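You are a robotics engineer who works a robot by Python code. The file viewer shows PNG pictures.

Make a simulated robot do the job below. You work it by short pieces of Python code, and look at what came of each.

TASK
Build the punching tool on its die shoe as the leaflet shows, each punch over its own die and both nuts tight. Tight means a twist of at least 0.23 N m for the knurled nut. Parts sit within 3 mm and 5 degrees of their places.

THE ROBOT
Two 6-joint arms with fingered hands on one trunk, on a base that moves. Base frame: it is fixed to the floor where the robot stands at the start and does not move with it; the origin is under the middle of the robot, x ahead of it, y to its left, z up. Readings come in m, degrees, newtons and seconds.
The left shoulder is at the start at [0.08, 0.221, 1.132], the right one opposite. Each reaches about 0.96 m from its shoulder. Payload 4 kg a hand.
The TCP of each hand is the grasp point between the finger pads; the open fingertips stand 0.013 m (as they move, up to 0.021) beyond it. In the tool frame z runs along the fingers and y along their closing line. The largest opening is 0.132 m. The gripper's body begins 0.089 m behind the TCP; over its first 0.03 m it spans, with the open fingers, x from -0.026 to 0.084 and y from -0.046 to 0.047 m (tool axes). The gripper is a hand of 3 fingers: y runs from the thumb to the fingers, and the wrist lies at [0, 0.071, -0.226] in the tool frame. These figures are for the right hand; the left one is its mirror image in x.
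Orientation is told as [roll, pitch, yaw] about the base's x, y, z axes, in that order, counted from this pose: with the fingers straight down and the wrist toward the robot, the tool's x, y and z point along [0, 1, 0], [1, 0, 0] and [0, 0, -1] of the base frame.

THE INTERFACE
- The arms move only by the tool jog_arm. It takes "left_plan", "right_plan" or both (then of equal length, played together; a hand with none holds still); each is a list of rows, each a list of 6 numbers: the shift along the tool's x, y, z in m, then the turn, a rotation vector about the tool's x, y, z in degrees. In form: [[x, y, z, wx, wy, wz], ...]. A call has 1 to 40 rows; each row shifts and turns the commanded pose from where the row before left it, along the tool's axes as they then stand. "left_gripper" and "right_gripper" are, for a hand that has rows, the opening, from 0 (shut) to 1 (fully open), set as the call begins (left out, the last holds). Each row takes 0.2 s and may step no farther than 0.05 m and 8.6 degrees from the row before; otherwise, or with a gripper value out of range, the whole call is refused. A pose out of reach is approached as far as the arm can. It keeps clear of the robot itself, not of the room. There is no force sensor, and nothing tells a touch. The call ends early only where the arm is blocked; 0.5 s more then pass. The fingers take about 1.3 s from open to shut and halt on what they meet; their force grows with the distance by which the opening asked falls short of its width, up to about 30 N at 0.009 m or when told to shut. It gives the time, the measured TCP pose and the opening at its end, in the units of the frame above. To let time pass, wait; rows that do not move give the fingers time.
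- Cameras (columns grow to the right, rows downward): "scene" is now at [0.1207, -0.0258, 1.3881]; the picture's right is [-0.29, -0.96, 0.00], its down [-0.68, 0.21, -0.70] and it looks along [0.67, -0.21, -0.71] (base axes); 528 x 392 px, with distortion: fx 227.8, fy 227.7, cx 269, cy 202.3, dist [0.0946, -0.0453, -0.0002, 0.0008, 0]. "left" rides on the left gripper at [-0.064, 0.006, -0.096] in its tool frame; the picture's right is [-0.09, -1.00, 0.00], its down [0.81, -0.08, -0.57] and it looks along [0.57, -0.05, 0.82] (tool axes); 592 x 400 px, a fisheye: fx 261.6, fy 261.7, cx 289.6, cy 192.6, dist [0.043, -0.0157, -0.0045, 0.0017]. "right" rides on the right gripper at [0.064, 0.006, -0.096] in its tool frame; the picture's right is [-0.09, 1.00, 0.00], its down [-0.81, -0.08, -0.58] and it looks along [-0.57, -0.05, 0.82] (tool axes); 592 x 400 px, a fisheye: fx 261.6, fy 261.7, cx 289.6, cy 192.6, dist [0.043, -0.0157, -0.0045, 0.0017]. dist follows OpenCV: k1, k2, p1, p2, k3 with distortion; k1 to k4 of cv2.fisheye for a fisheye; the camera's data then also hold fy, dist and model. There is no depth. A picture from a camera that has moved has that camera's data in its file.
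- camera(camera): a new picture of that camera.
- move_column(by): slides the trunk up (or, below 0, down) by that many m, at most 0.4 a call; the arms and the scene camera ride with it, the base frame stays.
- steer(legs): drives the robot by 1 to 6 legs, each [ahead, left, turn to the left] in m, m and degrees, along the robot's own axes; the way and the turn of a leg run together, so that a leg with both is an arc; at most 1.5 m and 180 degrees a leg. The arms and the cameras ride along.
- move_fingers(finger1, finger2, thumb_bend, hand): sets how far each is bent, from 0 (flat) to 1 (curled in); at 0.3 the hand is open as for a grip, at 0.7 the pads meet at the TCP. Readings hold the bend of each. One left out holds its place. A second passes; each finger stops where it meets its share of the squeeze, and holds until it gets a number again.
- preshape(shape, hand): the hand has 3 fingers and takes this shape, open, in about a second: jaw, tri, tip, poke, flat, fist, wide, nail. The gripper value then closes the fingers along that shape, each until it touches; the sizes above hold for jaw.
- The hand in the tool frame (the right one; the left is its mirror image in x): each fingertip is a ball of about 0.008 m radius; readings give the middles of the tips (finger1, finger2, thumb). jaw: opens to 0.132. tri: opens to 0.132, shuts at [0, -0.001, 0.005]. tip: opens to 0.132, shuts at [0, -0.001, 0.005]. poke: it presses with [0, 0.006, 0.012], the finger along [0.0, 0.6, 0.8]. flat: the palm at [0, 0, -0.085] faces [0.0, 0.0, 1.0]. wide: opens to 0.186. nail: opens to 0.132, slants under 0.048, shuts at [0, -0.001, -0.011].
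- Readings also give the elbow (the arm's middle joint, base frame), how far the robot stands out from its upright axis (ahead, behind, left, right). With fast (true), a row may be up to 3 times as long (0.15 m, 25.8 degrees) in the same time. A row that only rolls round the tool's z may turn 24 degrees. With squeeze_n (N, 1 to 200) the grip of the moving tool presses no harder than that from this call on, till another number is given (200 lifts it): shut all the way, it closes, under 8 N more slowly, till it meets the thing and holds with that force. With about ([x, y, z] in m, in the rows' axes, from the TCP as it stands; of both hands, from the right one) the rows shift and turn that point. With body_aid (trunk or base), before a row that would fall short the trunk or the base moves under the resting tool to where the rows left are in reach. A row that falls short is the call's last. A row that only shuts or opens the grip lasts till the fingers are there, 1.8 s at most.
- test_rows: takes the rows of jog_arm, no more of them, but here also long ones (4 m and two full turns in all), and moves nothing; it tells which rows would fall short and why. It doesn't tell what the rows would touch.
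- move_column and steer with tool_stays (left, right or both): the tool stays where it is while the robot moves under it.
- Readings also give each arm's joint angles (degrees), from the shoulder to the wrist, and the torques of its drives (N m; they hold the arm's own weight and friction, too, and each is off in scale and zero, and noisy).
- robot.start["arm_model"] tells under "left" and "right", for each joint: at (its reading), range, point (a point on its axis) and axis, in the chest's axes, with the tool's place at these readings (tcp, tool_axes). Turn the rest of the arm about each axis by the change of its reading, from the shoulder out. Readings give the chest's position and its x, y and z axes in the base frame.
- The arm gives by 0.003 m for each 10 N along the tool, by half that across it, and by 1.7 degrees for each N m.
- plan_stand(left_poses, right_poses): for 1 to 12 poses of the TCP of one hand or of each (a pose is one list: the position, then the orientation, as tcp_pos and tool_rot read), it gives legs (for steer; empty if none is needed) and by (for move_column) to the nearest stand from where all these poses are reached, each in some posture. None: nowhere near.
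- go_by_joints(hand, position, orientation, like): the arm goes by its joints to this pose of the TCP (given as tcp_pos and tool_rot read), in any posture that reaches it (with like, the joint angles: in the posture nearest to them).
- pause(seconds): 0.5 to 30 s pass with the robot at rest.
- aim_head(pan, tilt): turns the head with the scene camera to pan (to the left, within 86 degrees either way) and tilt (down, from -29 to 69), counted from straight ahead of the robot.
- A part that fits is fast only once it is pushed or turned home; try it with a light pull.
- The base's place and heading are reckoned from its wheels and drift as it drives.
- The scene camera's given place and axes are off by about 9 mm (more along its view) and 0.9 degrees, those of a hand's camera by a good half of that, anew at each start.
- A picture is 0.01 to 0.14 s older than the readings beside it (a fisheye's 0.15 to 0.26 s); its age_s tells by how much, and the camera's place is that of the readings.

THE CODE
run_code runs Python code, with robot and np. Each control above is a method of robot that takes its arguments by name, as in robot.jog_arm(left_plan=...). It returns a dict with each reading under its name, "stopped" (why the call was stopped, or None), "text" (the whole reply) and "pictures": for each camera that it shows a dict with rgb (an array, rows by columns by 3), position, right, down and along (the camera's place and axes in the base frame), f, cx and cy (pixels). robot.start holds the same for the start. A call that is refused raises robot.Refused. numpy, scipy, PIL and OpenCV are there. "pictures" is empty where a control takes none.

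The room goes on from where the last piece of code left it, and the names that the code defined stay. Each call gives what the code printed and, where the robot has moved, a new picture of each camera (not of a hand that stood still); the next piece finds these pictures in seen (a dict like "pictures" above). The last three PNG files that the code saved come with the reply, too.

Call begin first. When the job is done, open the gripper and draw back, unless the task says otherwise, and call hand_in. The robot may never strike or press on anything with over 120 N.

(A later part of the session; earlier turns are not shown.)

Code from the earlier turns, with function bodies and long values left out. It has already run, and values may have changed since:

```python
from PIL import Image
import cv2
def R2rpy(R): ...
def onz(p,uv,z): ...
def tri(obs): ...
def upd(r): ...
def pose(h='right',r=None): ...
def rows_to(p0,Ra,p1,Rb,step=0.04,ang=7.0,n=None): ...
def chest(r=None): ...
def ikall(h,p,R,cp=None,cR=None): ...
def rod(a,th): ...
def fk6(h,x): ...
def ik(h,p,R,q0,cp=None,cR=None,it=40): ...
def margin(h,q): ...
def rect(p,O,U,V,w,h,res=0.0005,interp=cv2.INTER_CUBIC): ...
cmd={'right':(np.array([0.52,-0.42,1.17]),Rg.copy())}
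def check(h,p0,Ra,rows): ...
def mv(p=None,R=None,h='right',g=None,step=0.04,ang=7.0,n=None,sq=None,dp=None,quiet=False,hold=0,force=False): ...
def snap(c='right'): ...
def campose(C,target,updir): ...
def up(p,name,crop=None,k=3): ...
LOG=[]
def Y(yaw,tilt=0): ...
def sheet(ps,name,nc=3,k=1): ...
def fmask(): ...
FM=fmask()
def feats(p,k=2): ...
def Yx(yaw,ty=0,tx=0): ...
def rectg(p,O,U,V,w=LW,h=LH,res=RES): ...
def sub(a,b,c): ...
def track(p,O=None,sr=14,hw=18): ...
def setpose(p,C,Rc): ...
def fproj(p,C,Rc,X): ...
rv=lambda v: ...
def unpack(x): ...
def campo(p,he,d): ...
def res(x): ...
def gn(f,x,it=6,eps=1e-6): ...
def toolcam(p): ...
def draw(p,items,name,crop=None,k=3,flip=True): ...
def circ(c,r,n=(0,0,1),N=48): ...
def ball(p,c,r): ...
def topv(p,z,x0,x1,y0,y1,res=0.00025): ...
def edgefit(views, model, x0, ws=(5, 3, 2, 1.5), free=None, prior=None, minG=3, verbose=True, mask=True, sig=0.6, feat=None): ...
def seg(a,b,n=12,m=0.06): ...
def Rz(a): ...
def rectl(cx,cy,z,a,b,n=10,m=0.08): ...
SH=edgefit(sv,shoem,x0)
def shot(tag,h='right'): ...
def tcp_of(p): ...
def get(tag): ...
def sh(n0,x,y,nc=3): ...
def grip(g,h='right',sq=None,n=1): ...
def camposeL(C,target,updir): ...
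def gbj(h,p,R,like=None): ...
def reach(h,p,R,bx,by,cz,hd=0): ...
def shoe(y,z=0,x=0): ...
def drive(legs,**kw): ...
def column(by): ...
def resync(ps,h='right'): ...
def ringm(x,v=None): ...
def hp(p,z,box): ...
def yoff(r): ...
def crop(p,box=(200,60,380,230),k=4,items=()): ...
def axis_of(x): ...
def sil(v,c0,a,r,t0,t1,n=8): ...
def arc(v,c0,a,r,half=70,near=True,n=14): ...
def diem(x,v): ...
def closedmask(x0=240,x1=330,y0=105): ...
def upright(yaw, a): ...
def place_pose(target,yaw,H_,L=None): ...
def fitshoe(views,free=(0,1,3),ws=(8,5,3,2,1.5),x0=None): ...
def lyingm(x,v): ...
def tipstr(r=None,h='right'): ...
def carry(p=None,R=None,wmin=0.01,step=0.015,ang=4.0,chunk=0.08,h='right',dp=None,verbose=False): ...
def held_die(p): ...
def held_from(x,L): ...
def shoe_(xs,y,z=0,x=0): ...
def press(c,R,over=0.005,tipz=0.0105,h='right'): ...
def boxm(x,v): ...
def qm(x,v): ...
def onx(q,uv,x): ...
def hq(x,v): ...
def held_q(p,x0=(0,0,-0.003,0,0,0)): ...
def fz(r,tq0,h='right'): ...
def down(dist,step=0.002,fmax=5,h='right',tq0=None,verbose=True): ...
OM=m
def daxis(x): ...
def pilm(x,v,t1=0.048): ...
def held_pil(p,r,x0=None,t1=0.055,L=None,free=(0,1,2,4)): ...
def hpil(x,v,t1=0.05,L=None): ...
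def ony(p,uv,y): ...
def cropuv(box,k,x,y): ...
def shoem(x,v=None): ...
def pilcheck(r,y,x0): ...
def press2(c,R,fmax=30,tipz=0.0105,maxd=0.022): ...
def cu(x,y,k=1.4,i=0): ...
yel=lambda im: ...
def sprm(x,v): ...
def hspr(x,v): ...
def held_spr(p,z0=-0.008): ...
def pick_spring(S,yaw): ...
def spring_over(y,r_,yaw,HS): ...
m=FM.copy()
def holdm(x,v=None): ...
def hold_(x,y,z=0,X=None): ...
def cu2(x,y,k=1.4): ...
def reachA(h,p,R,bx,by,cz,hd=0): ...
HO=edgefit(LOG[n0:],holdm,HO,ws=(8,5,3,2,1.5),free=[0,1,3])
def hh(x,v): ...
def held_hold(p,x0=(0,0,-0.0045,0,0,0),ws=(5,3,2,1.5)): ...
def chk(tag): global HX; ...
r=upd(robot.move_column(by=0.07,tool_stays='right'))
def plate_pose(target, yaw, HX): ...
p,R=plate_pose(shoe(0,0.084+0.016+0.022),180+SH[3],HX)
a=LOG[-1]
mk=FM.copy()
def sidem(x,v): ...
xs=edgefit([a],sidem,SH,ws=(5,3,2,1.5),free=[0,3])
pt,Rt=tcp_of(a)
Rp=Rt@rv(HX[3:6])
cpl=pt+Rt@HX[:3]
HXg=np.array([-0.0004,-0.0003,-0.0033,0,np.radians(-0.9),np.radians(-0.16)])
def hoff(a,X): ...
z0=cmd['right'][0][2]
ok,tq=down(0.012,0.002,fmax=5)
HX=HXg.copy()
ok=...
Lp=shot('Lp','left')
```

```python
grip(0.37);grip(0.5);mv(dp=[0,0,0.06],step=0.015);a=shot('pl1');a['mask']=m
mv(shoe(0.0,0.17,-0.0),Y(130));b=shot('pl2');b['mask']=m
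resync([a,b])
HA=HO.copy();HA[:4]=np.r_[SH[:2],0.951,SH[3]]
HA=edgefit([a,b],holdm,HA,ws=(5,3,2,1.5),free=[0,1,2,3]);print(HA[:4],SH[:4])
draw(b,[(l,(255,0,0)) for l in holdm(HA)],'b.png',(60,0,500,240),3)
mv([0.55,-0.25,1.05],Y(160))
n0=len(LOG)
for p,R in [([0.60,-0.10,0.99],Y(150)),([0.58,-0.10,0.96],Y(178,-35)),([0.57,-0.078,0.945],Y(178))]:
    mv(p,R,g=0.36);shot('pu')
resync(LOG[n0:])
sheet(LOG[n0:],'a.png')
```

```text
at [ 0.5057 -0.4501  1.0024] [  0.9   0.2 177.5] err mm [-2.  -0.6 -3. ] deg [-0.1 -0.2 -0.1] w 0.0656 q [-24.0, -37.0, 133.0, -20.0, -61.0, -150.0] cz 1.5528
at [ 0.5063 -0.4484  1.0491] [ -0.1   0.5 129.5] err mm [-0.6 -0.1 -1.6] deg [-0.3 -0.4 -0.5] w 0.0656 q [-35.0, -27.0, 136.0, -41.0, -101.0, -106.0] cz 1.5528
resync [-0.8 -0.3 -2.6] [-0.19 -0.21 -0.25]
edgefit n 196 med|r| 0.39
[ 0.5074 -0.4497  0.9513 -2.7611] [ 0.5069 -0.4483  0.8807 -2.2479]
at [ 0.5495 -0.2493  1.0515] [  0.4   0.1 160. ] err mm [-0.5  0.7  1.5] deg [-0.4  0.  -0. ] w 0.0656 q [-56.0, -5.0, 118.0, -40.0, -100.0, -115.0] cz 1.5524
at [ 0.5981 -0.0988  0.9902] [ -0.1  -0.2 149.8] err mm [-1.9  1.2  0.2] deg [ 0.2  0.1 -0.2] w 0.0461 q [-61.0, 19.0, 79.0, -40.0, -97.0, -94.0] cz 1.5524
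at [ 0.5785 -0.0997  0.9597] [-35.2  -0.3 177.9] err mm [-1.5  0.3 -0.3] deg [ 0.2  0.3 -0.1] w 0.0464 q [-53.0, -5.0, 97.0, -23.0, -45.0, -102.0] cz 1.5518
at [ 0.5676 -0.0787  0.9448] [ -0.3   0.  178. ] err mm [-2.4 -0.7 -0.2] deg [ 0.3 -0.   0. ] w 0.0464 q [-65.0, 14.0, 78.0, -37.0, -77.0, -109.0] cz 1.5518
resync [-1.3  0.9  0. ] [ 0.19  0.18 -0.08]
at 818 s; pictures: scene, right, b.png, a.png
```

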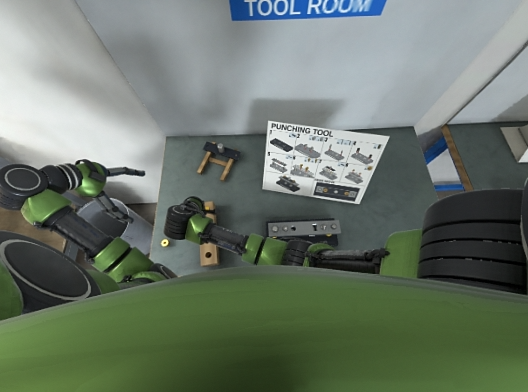

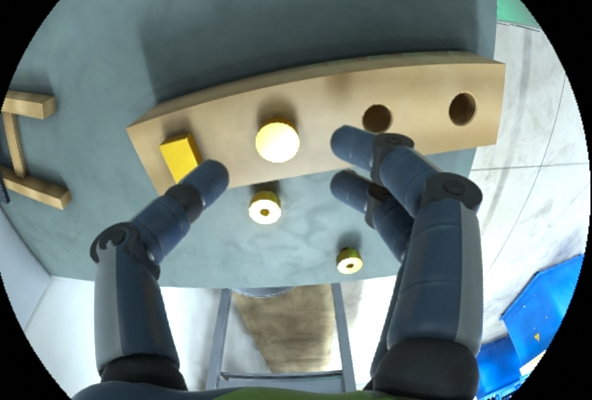

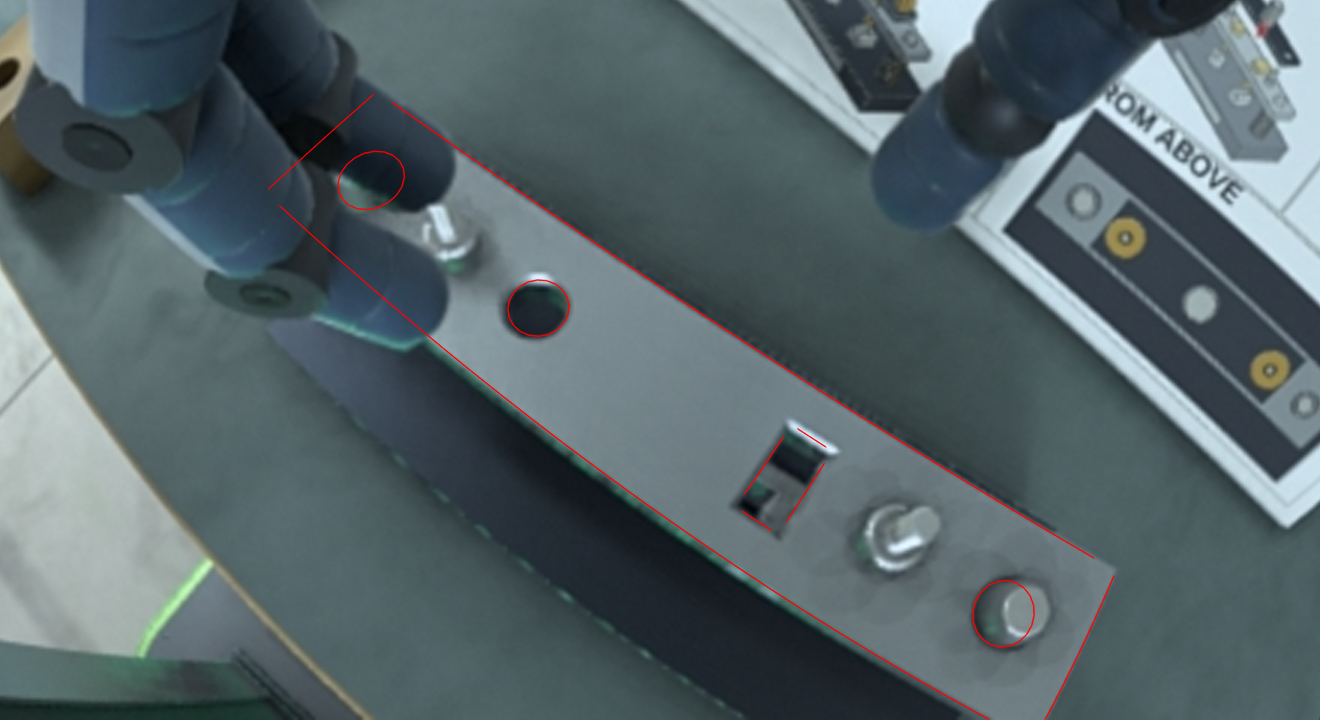

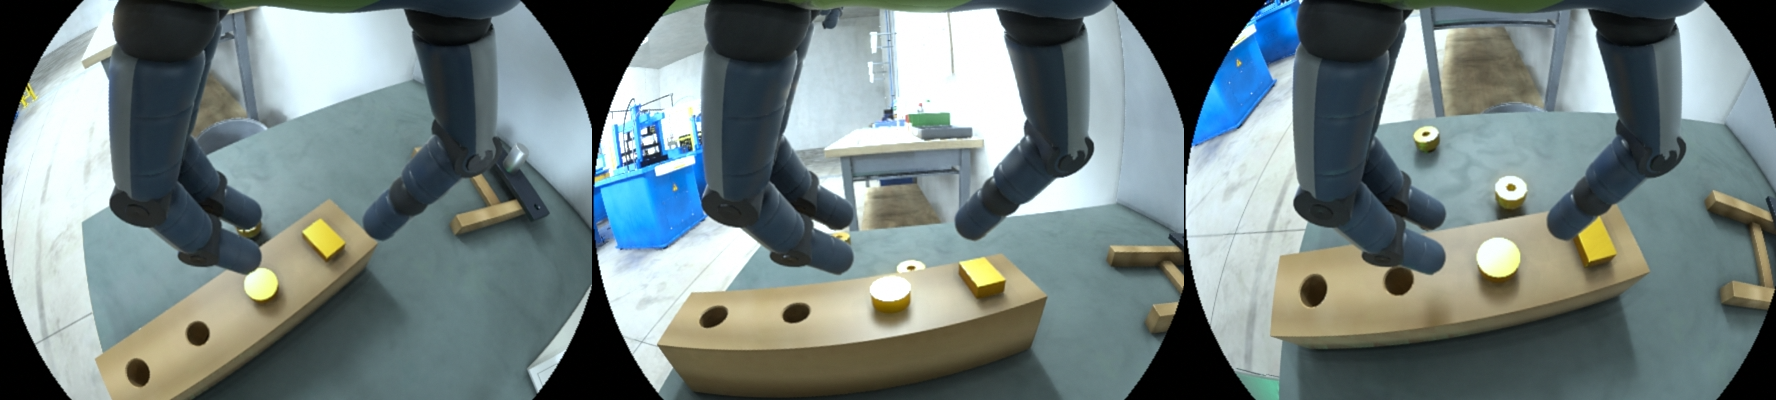

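```python
vs=LOG[n0:n0+3]
for v in vs: v['mask']=OM
X,e=tri([sh(n0,261,283),sh(n0,890,291),sh(n0,1498,256)]);print(X,e)
RP=edgefit(vs,lambda x,v:[circ(x[:3],x[3],N=32),arc(v,x[:3]-[0,0,x[4]],np.array([0,0,1.]),x[3],60)],np.r_[X,0.012,0.008],ws=(3,2,1.5));print(RP)
X,e=tri([sh(n0,323,237),sh(n0,982,272)]);print(X,e)
def qpm(x,v):
    R=Rz(x[3]);ls=rectl(0,0,0,x[4],x[5],8,0.1)+[seg([-x[4]/2,-x[5]/2,-x[6]],[x[4]/2,-x[5]/2,-x[6]],6,0.1)]
    return [l@R.T+x[:3] for l in ls]
QP=edgefit(vs,qpm,np.r_[X,4,0.018,0.03,0.008],ws=(3,2,1.5));print(QP)
print('block holes',tri([sh(n0,138,371),sh(n0,713,316),sh(n0,1313,290)]),tri([sh(n0,197,333),sh(n0,796,313)]))
Image.fromarray(np.hstack([draw(vs[1],[(circ(RP[:3],RP[3]),(255,0,0)),(circ(RP[:3]-[0,0,RP[4]],RP[3]),(0,0,255))]+[(l,(255,0,0)) for l in qpm(QP,0)],None,(165,70,335,160),8)])).save('a.png')
```

```text
[ 0.5709 -0.0761  0.9065] [1.3, 1.6, 0.2]
edgefit n 115 med|r| 0.38
[ 0.5706 -0.0778  0.9103  0.0123  0.0097]
[ 0.6316 -0.0727  0.908 ] [0.3, 0.4]
edgefit n 82 med|r| 0.2
[ 0.6311 -0.0737  0.9103  3.7993  0.0199  0.0301  0.0095]
block holes (array([ 0.451 , -0.0854,  0.9001]), [1.7, 1.2, 0.9]) (array([ 0.5102, -0.0807,  0.8987]), [0.6, 0.7])
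at 818 s; pictures: a.png
```

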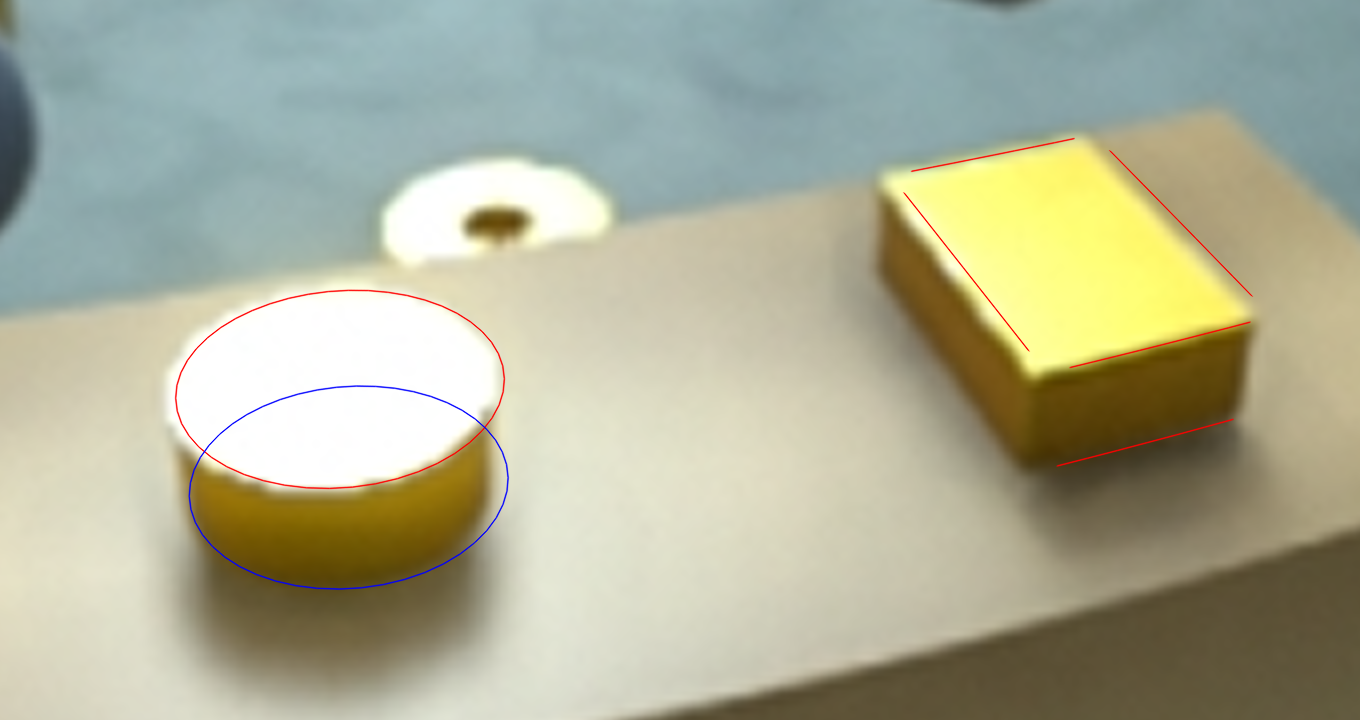

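```python
def hrp(x,v,full=False):
    a=axis_of(x[3:5]);c=x[:3]
    ls=[circ(c,0.0121,a,32),arc(v,c+a*0.010,a,0.012,35)]
    return ls
def held_rp(p,z0=0.002):
    q=toolcam(p);q['mask']=None
    x=edgefit([q],hrp,[0,0.001,z0,0,0],ws=(5,3,2,1.5),free=[0,1,2],prior=lambda y:[(y[2]-z0)/0.003],verbose=False);print(p['tag'],(x[:3]*1000).round(1),tipstr());return x,q
R=Yx(178,0,-2.5);c=np.array([RP[0]+0.0003,RP[1],0.9060])-R@np.array([0.0004,0.0014,0.005])
mv(c+[0,0,0.02],R,g=0.25);mv(c+[0,0,0.008],R,step=0.004);a=shot('pre0');x,q=held_rp(a,0.009)
pt,Rt=tcp_of(a);d=(pt+Rt@x[:3]-RP[:3]);print('head seen at',d*1000)
xx=edgefit([dict(a,mask=None)],lambda x,v:[circ(x[:3],0.0121,N=32)],RP[:3],ws=(3,2,1.5),free=[0,1]);off=xx[:3]-(pt+Rt@[0.0004,0.0014,0.005]);print('off',off*1000)
mv(dp=[off[0],off[1],0])
ok,tq=down(0.008,0.001,fmax=2.5);a=shot('pre');print(tcp_of(a)[0]);x,q=held_rp(a)
draw(q,[(l,(255,0,0)) for l in hrp(x,q)],'a.png',(200,90,370,220),6)
```

```text
at [ 0.5735 -0.0786  0.9299] [  0.5  -2.3 177.9] err mm [ 0.9 -1.2 -1. ] deg [-0.5 -0.2 -0.1] w 0.0344 q [-64.0, 16.0, 74.0, -35.0, -75.0, -110.0] cz 1.5521
at [ 0.5706 -0.0789  0.9211] [  0.3  -2.2 177.9] err mm [-2.  -1.5  2.2] deg [-0.3 -0.3 -0.1] w 0.033 q [-64.0, 16.0, 72.0, -36.0, -73.0, -108.0] cz 1.5521
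pre0 [-0.6  1.4  7.6] t820.9 w33.0 [[12.2, 24.0, 5.3], [-12.3, 24.4, 5.7], [0.1, -25.8, 3.9]]
head seen at [-0.7905 -1.0932  2.3561]
edgefit n 31 med|r| 0.37
off [-0.1433  1.9335 -4.9827]
at [ 0.5724 -0.0764  0.9185] [  0.3  -2.2 177.9] err mm [-0.  -0.9 -0.4] deg [-0.3 -0.3 -0.1] w 0.033 q [-64.0, 16.0, 71.0, -36.0, -73.0, -108.0] cz 1.5521
  down [(0.9179, 0.5, -0.5), (0.9169, 0.2, -0.6), (0.9159, 0.1, -0.9), (0.9149, -0.1, -0.7), (0.9139, 1.9, 2.1), (0.9129, 3.3, 2.9)] t825.1 w31.3 [[12.2, 24.0, 5.3], [-12.3, 24.4, 5.7], [0.3, -25.0, 4.2]]
[ 0.5718 -0.0762  0.9157]
pre [-9.2  0.2 19.4] t825.6 w31.8 [[12.2, 24.0, 5.3], [-12.3, 24.4, 5.7], [0.3, -25.0, 4.2]]
at 826 s; pictures: scene, right, a.png
```

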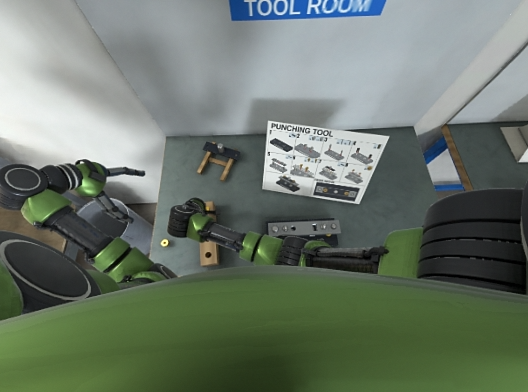

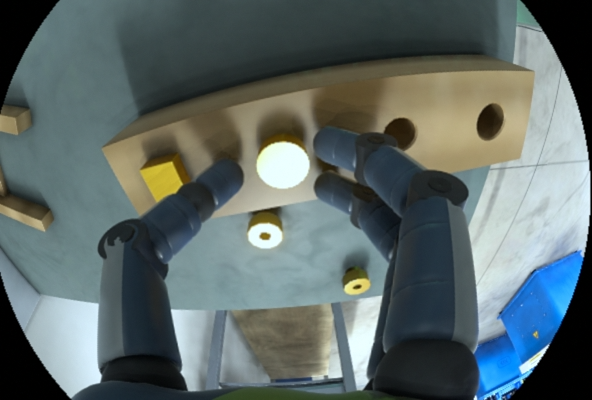

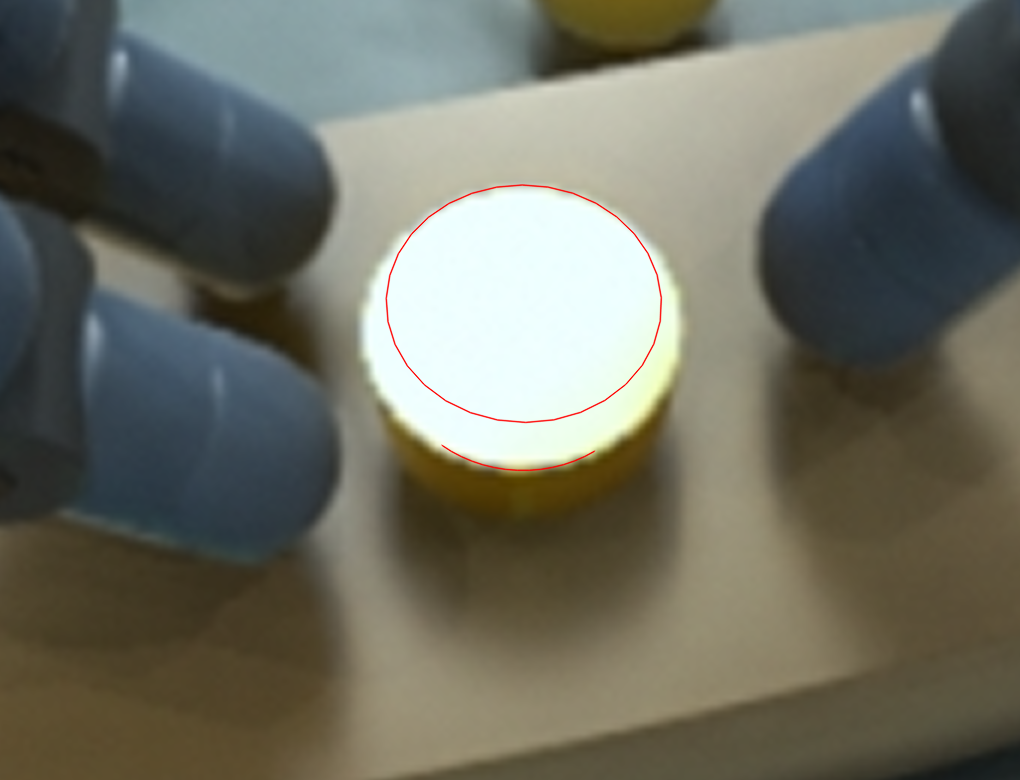

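```python
mv(dp=[0,0,0.03],step=0.01)
r=upd(robot.preshape(shape='nail',hand='right'));print(tipstr())
mv(R=Y(178),g=0.27,hold=4);print(tipstr())
cmd['left']=pose('left')
for C in ([0.57,0.17,0.97],[0.60,0.18,0.98],[0.55,0.19,0.99]):
    p,R=camposeL(np.array(C),[0.58,-0.08,0.92],np.array([0,0,1.]));print(p,R2rpy(R),check('left',*cmd['left'],rows_to(*cmd['left'],p,R)))
```

```text
at [ 0.5732 -0.0762  0.9433] [  0.4  -2.2 178. ] err mm [ 0.8 -0.7  0.4] deg [-0.4 -0.3  0. ] w 0.0321 q [-64.0, 16.0, 76.0, -35.0, -77.0, -111.0] cz 1.5523
t828.1 w130.0 [[12.3, 72.1, 5.7], [-12.4, 71.9, 5.9], [0.0, -73.0, 5.4]]
at [ 0.5728 -0.076   0.9438] [  0.3   0.1 177.9] err mm [ 0.4 -0.5  0.9] deg [-0.3 -0.1 -0.1] w 0.0379 q [-65.0, 15.0, 76.0, -38.0, -76.0, -109.0] cz 1.5523
t829.7 w37.9 [[12.3, 26.6, -10.7], [-12.8, 27.2, -11.3], [0.1, -28.5, -12.0]]
[0.5757 0.0553 0.9455] [ 43.5945   3.615  178.4817] (array([ 53.2813,  -4.89  ,   0.    ,  89.2322,  58.8924, -89.52  , 137.0141]), 13.48210251158848, np.float64(1.1757989405601221))
[0.5923 0.0662 0.9522] [ 41.9386   3.5035 171.6895] (array([ 50.2531,  -0.1726,   0.    ,  86.1197,  57.5561, -92.7086, 135.3887]), 12.679883691928595, np.float64(1.1765679392245705))
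[0.5636 0.0775 0.9592] [  40.4478    3.4006 -177.6613] (array([ 57.0514,  -6.4703,   0.    ,  94.5975,  56.9221, -89.8864, 138.3576]), 13.32790064326079, np.float64(1.1757917450833186))
at 830 s; pictures: scene, right
```

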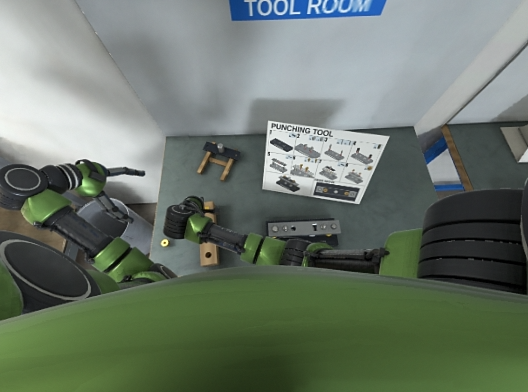

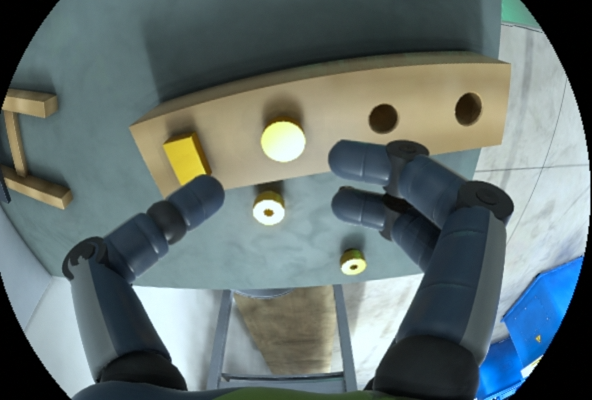

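```python
p,R=camposeL(np.array([0.57,0.135,0.95]),[0.575,-0.08,0.925],np.array([0,0,1.]));print(p)
mv(p+[0,0.05,0.05],R,h='left');mv(p,R,h='left',step=0.02)
Rr=Y(178);c=np.array([0.5723,-0.0763,0.912]);mv(c,Rr,step=0.008)
a=shot('nail');Lp=shot('Lp','left');draw(Lp,[],'a.png',(190,120,390,280),7)
```

```text
[0.5738 0.0186 0.9349]
at [0.5738 0.0693 0.985 ] [ 48.2   4.1 177.8] err mm [0.  0.7 0.1] deg [ 0.1 -0.2 -0. ] w 0.132 q [56.0, -2.0, 91.0, 62.0, -97.0, 142.0] cz 1.5523
at [0.5738 0.0202 0.9359] [ 48.3   4.1 177.7] err mm [0.  1.6 1. ] deg [-0.  -0.2 -0.1] w 0.132 q [52.0, -7.0, 87.0, 62.0, -89.0, 137.0] cz 1.5523
at [ 0.5708 -0.0776  0.9125] [  0.3   0.  177.8] err mm [-1.5 -1.3  0.5] deg [-0.3  0.  -0.2] w 0.0353 q [-65.0, 16.0, 70.0, -38.0, -72.0, -106.0] cz 1.5523
at 835 s; pictures: scene, right, left, a.png
```

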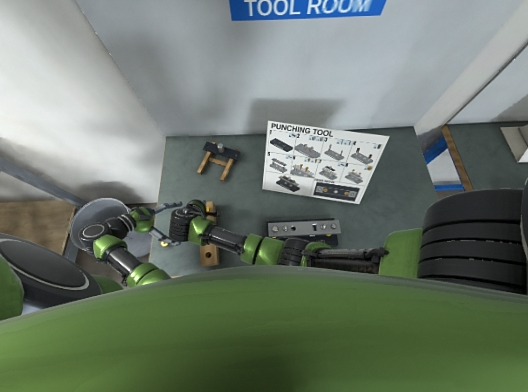

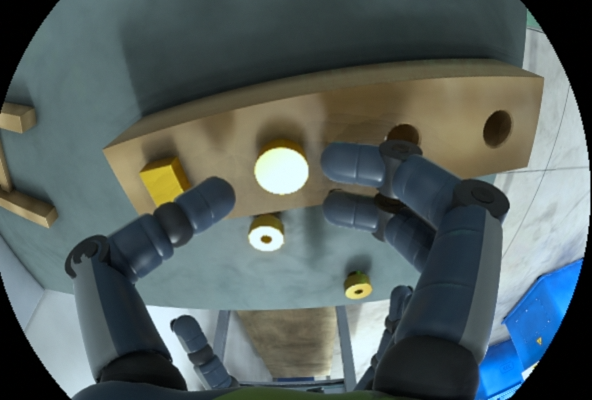

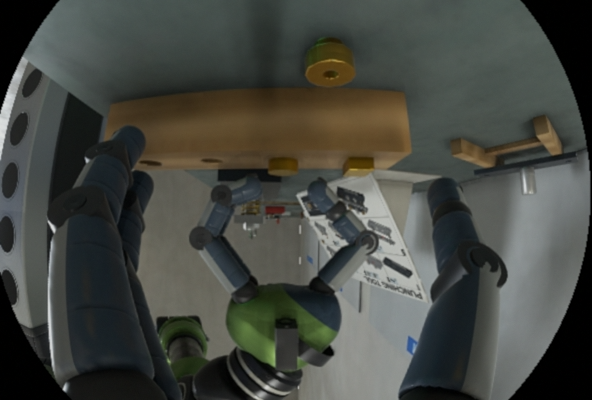

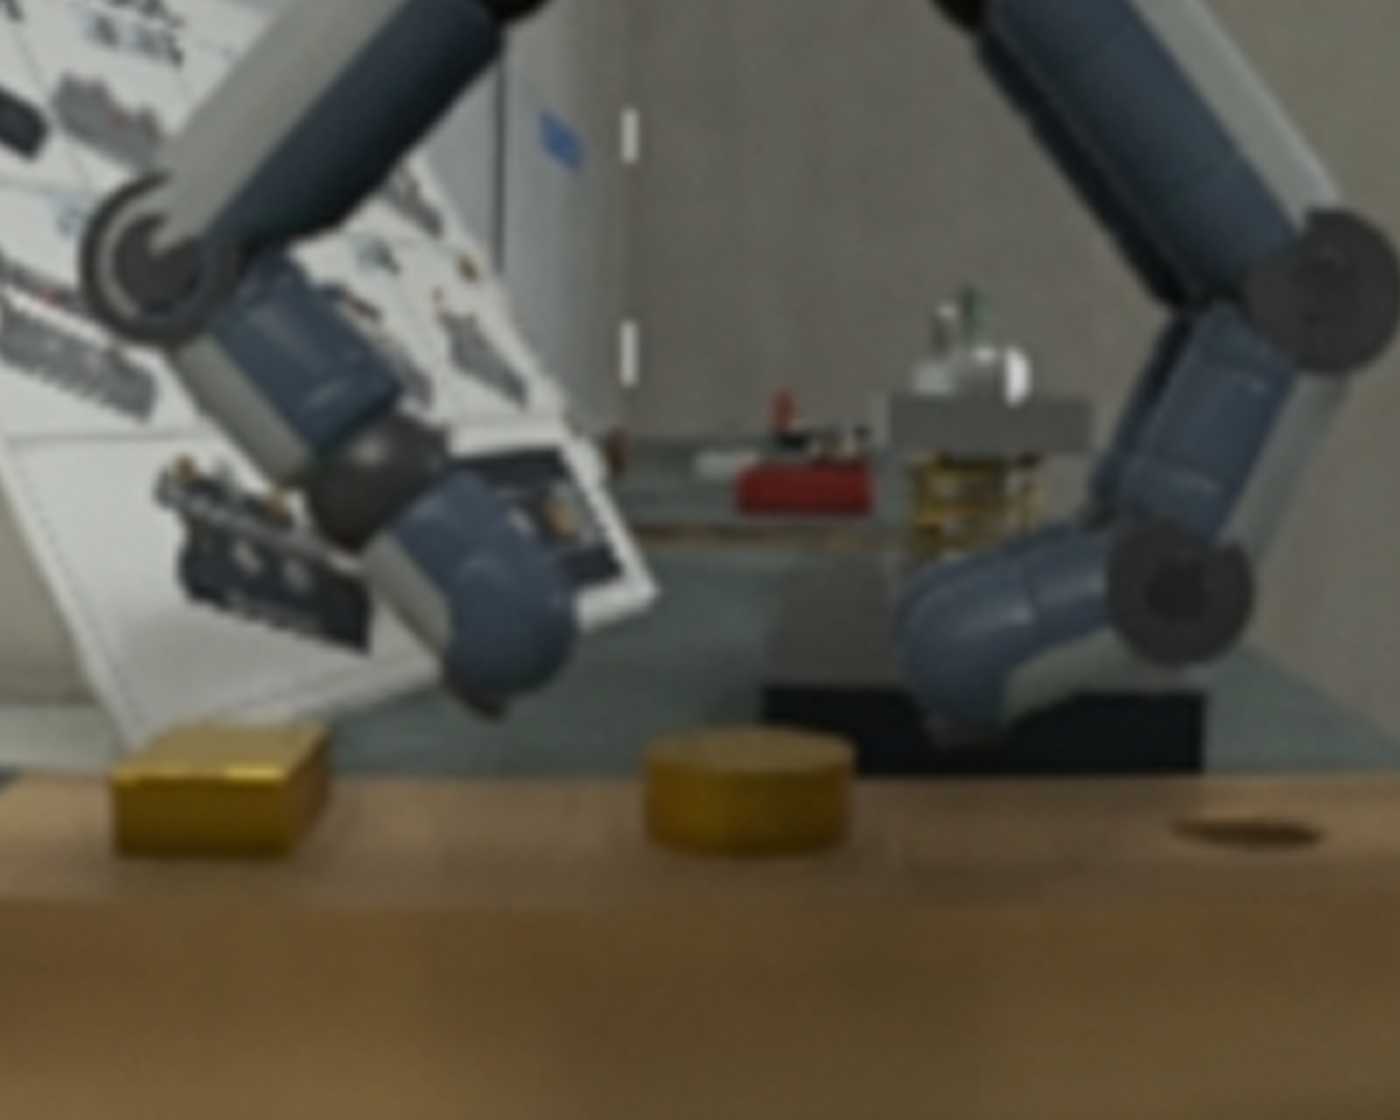

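```python
a['mask']=None;pt,Rt=tcp_of(a)
xx=edgefit([a],lambda x,v:[circ(x[:3],0.0121,N=32)],RP[:3],ws=(4,3,2,1.5),free=[0,1]);off=xx[:3]-(pt+Rt@[0.0004,0.0012,0.0]);print('off',off*1000)
mv(dp=[off[0],off[1],-0.006],step=0.003)
ok,tq=down(0.010,0.001,fmax=3.0);a=shot('pre');print(tcp_of(a)[0]);L0=shot('Lp','left')
grip(0,sq=8);b=shot('c');print(tipstr(),tcp_of(b)[0]);L1=shot('Lp','left')
mv(dp=[0,0,0.010],step=0.005);c_=shot('l');print(tipstr(),tcp_of(c_)[0]);L2=shot('Lp','left')
Image.fromarray(np.hstack([crop(v,(240,140,330,210),6) for v in (L0,L1,L2)])).save('a.png')
Image.fromarray(np.hstack([crop(v,(220,110,350,240),4) for v in (a,b,c_)])).save('b.png')
```

```text
edgefit n 32 med|r| 0.43
off [ 0.1463  0.0986 -2.0482]
at [ 0.5727 -0.0772  0.9064] [  0.3   0.1 177.9] err mm [ 0.3 -1.   0.4] deg [-0.3 -0.1 -0.1] w 0.0353 q [-65.0, 16.0, 69.0, -39.0, -71.0, -105.0] cz 1.5523
  down [(0.905, -0.1, -0.1), (0.904, -0.4, -0.9), (0.903, 0.5, -0.9), (0.902, -0.3, -0.6), (0.901, -0.8, -1.0), (0.9, 0.0, -0.5), (0.899, -0.4, -1.1), (0.898, 0.3, -0.0), (0.897, 1.6, 2.1), (0.896, 2.5, 2.5)] t841.1 w35.9 [[11.8, 26.1, -11.3], [-12.3, 26.0, -11.0], [-0.3, -26.7, -12.1]]
[ 0.5721 -0.0768  0.898 ]
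t844.1 w17.0 [[12.1, 16.7, -11.3], [-12.0, 14.0, -11.3], [0.4, -16.9, -12.9]] [ 0.5711 -0.0766  0.8969]
at [ 0.57   -0.0772  0.9066] [  0.2   0.1 177.9] err mm [-2.4 -1.   0.6] deg [-0.2 -0.1 -0.1] w 0.0163 q [-65.0, 16.0, 69.0, -39.0, -71.0, -105.0] cz 1.5523
t846.5 w16.2 [[11.7, 17.2, -9.9], [-12.0, 14.0, -11.3], [0.1, -16.5, -11.7]] [ 0.5704 -0.0776  0.9063]
at 847 s; pictures: scene, right, a.png, b.png
```

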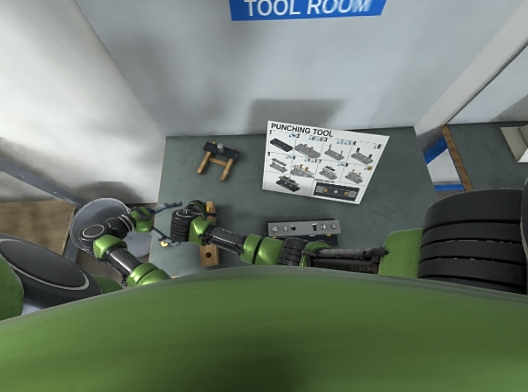

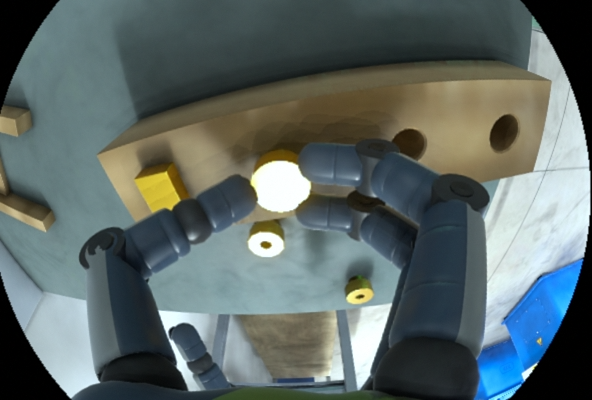

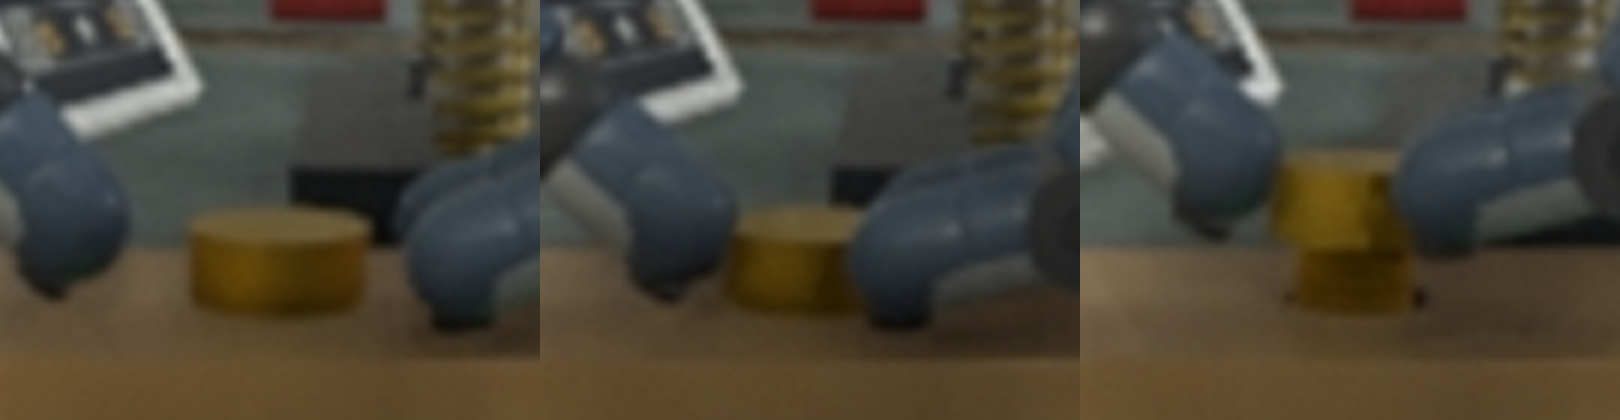

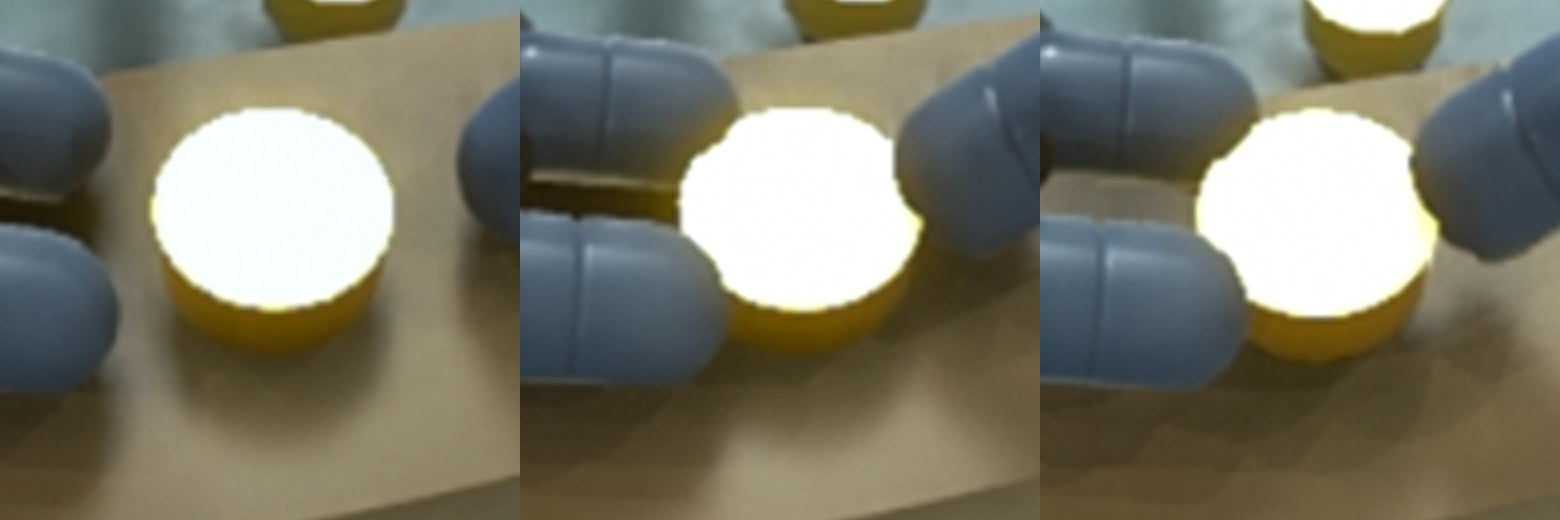

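```python
def held_rp(p,z0=-0.011):
    q=toolcam(p);q['mask']=None
    def mod(x,v):
        a=np.array([0,0,1.]);return [arc(v,x[:3],a,0.0121,40),arc(v,x[:3],a,0.0121,35,near=False)]
    x=edgefit([q],mod,[0.0005,0.001,z0],ws=(5,3,2,1.5),prior=lambda y:[(y[0]-0.0005)/0.00005],verbose=False);print(p['tag'],(x[:3]*1000).round(1),tipstr());return x,q
for p in (a,b,c_): held_rp(p)
ps=[]
for i in range(4):
    upd(robot.pause(seconds=4));ps.append(shot('w%d'%i));held_rp(ps[-1])
L2=shot('Lp','left')
Image.fromarray(np.hstack([crop(v,(220,110,350,240),4) for v in (c_,ps[-1])]+[crop(L2,(220,120,350,250),4)])).save('b.png')
```

```text
pre [  0.5   1.6 -12.7] t847.0 w16.2 [[11.7, 17.2, -9.9], [-12.0, 14.0, -11.3], [0.1, -16.5, -11.7]]
c [  0.5   0.8 -12.9] t847.0 w16.2 [[11.7, 17.2, -9.9], [-12.0, 14.0, -11.3], [0.1, -16.5, -11.7]]
l [  0.5   0.9 -12.4] t847.0 w16.2 [[11.7, 17.2, -9.9], [-12.0, 14.0, -11.3], [0.1, -16.5, -11.7]]
w0 [  0.5   0.5 -12. ] t851.5 w16.1 [[11.7, 17.2, -9.9], [-12.0, 14.0, -11.3], [0.1, -16.5, -11.7]]
w1 [  0.5   0.6 -12.3] t856.0 w16.5 [[11.9, 16.2, -11.0], [-12.0, 14.0, -11.3], [0.1, -16.5, -11.7]]
w2 [  0.5   0.3 -12. ] t860.5 w16.3 [[12.0, 16.6, -10.6], [-12.0, 14.0, -11.3], [0.1, -16.5, -11.7]]
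w3 [  0.5   0.3 -12. ] t865.0 w16.3 [[12.0, 16.6, -10.6], [-12.0, 14.0, -11.3], [0.1, -16.5, -11.7]]
at 866 s; pictures: scene, b.png
```

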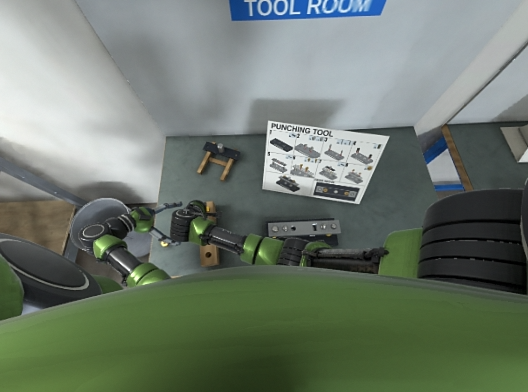

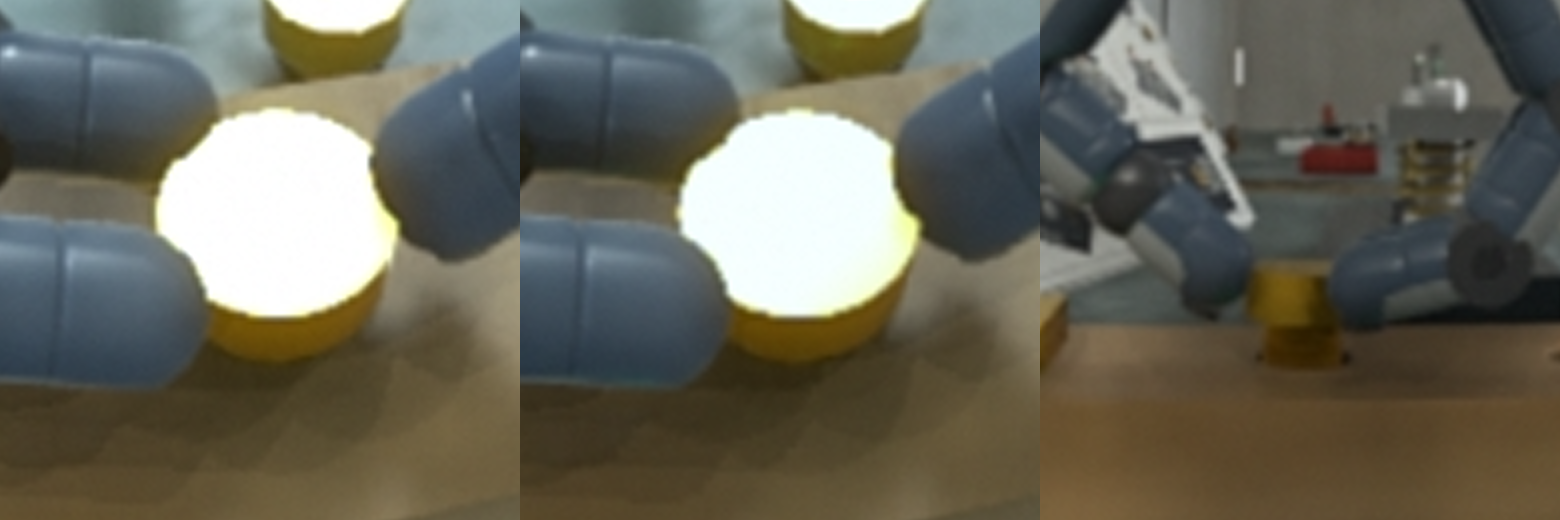

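```python
for i in range(4):
    mv(dp=[0,0,0.012],step=0.004,quiet=True);p=shot('u%d'%i);x,q=held_rp(p)
    if x[2]>-0.0095: break
L2=shot('Lp','left')
draw(L2,[],'a.png',(210,130,370,270),7);draw(p,[],'b.png',(210,80,360,240),5)
```

```text
u0 [  0.5   0.2 -11.9] t867.2 w16.2 [[12.0, 16.6, -10.6], [-12.0, 14.0, -11.3], [0.1, -16.5, -11.7]]
u1 [  0.5   0.3 -11.7] t869.0 w16.3 [[12.0, 16.6, -10.6], [-12.0, 14.0, -11.3], [0.1, -16.5, -11.7]]
u2 [  0.5   0.9 -10.2] t870.6 w16.3 [[12.0, 16.6, -10.6], [-12.0, 14.0, -11.3], [0.1, -16.5, -11.7]]
u3 [  0.5   1.  -10.3] t872.3 w16.3 [[12.0, 16.6, -10.6], [-12.0, 14.0, -11.3], [0.1, -16.5, -11.7]]
at 873 s; pictures: scene, right, a.png, b.png
```

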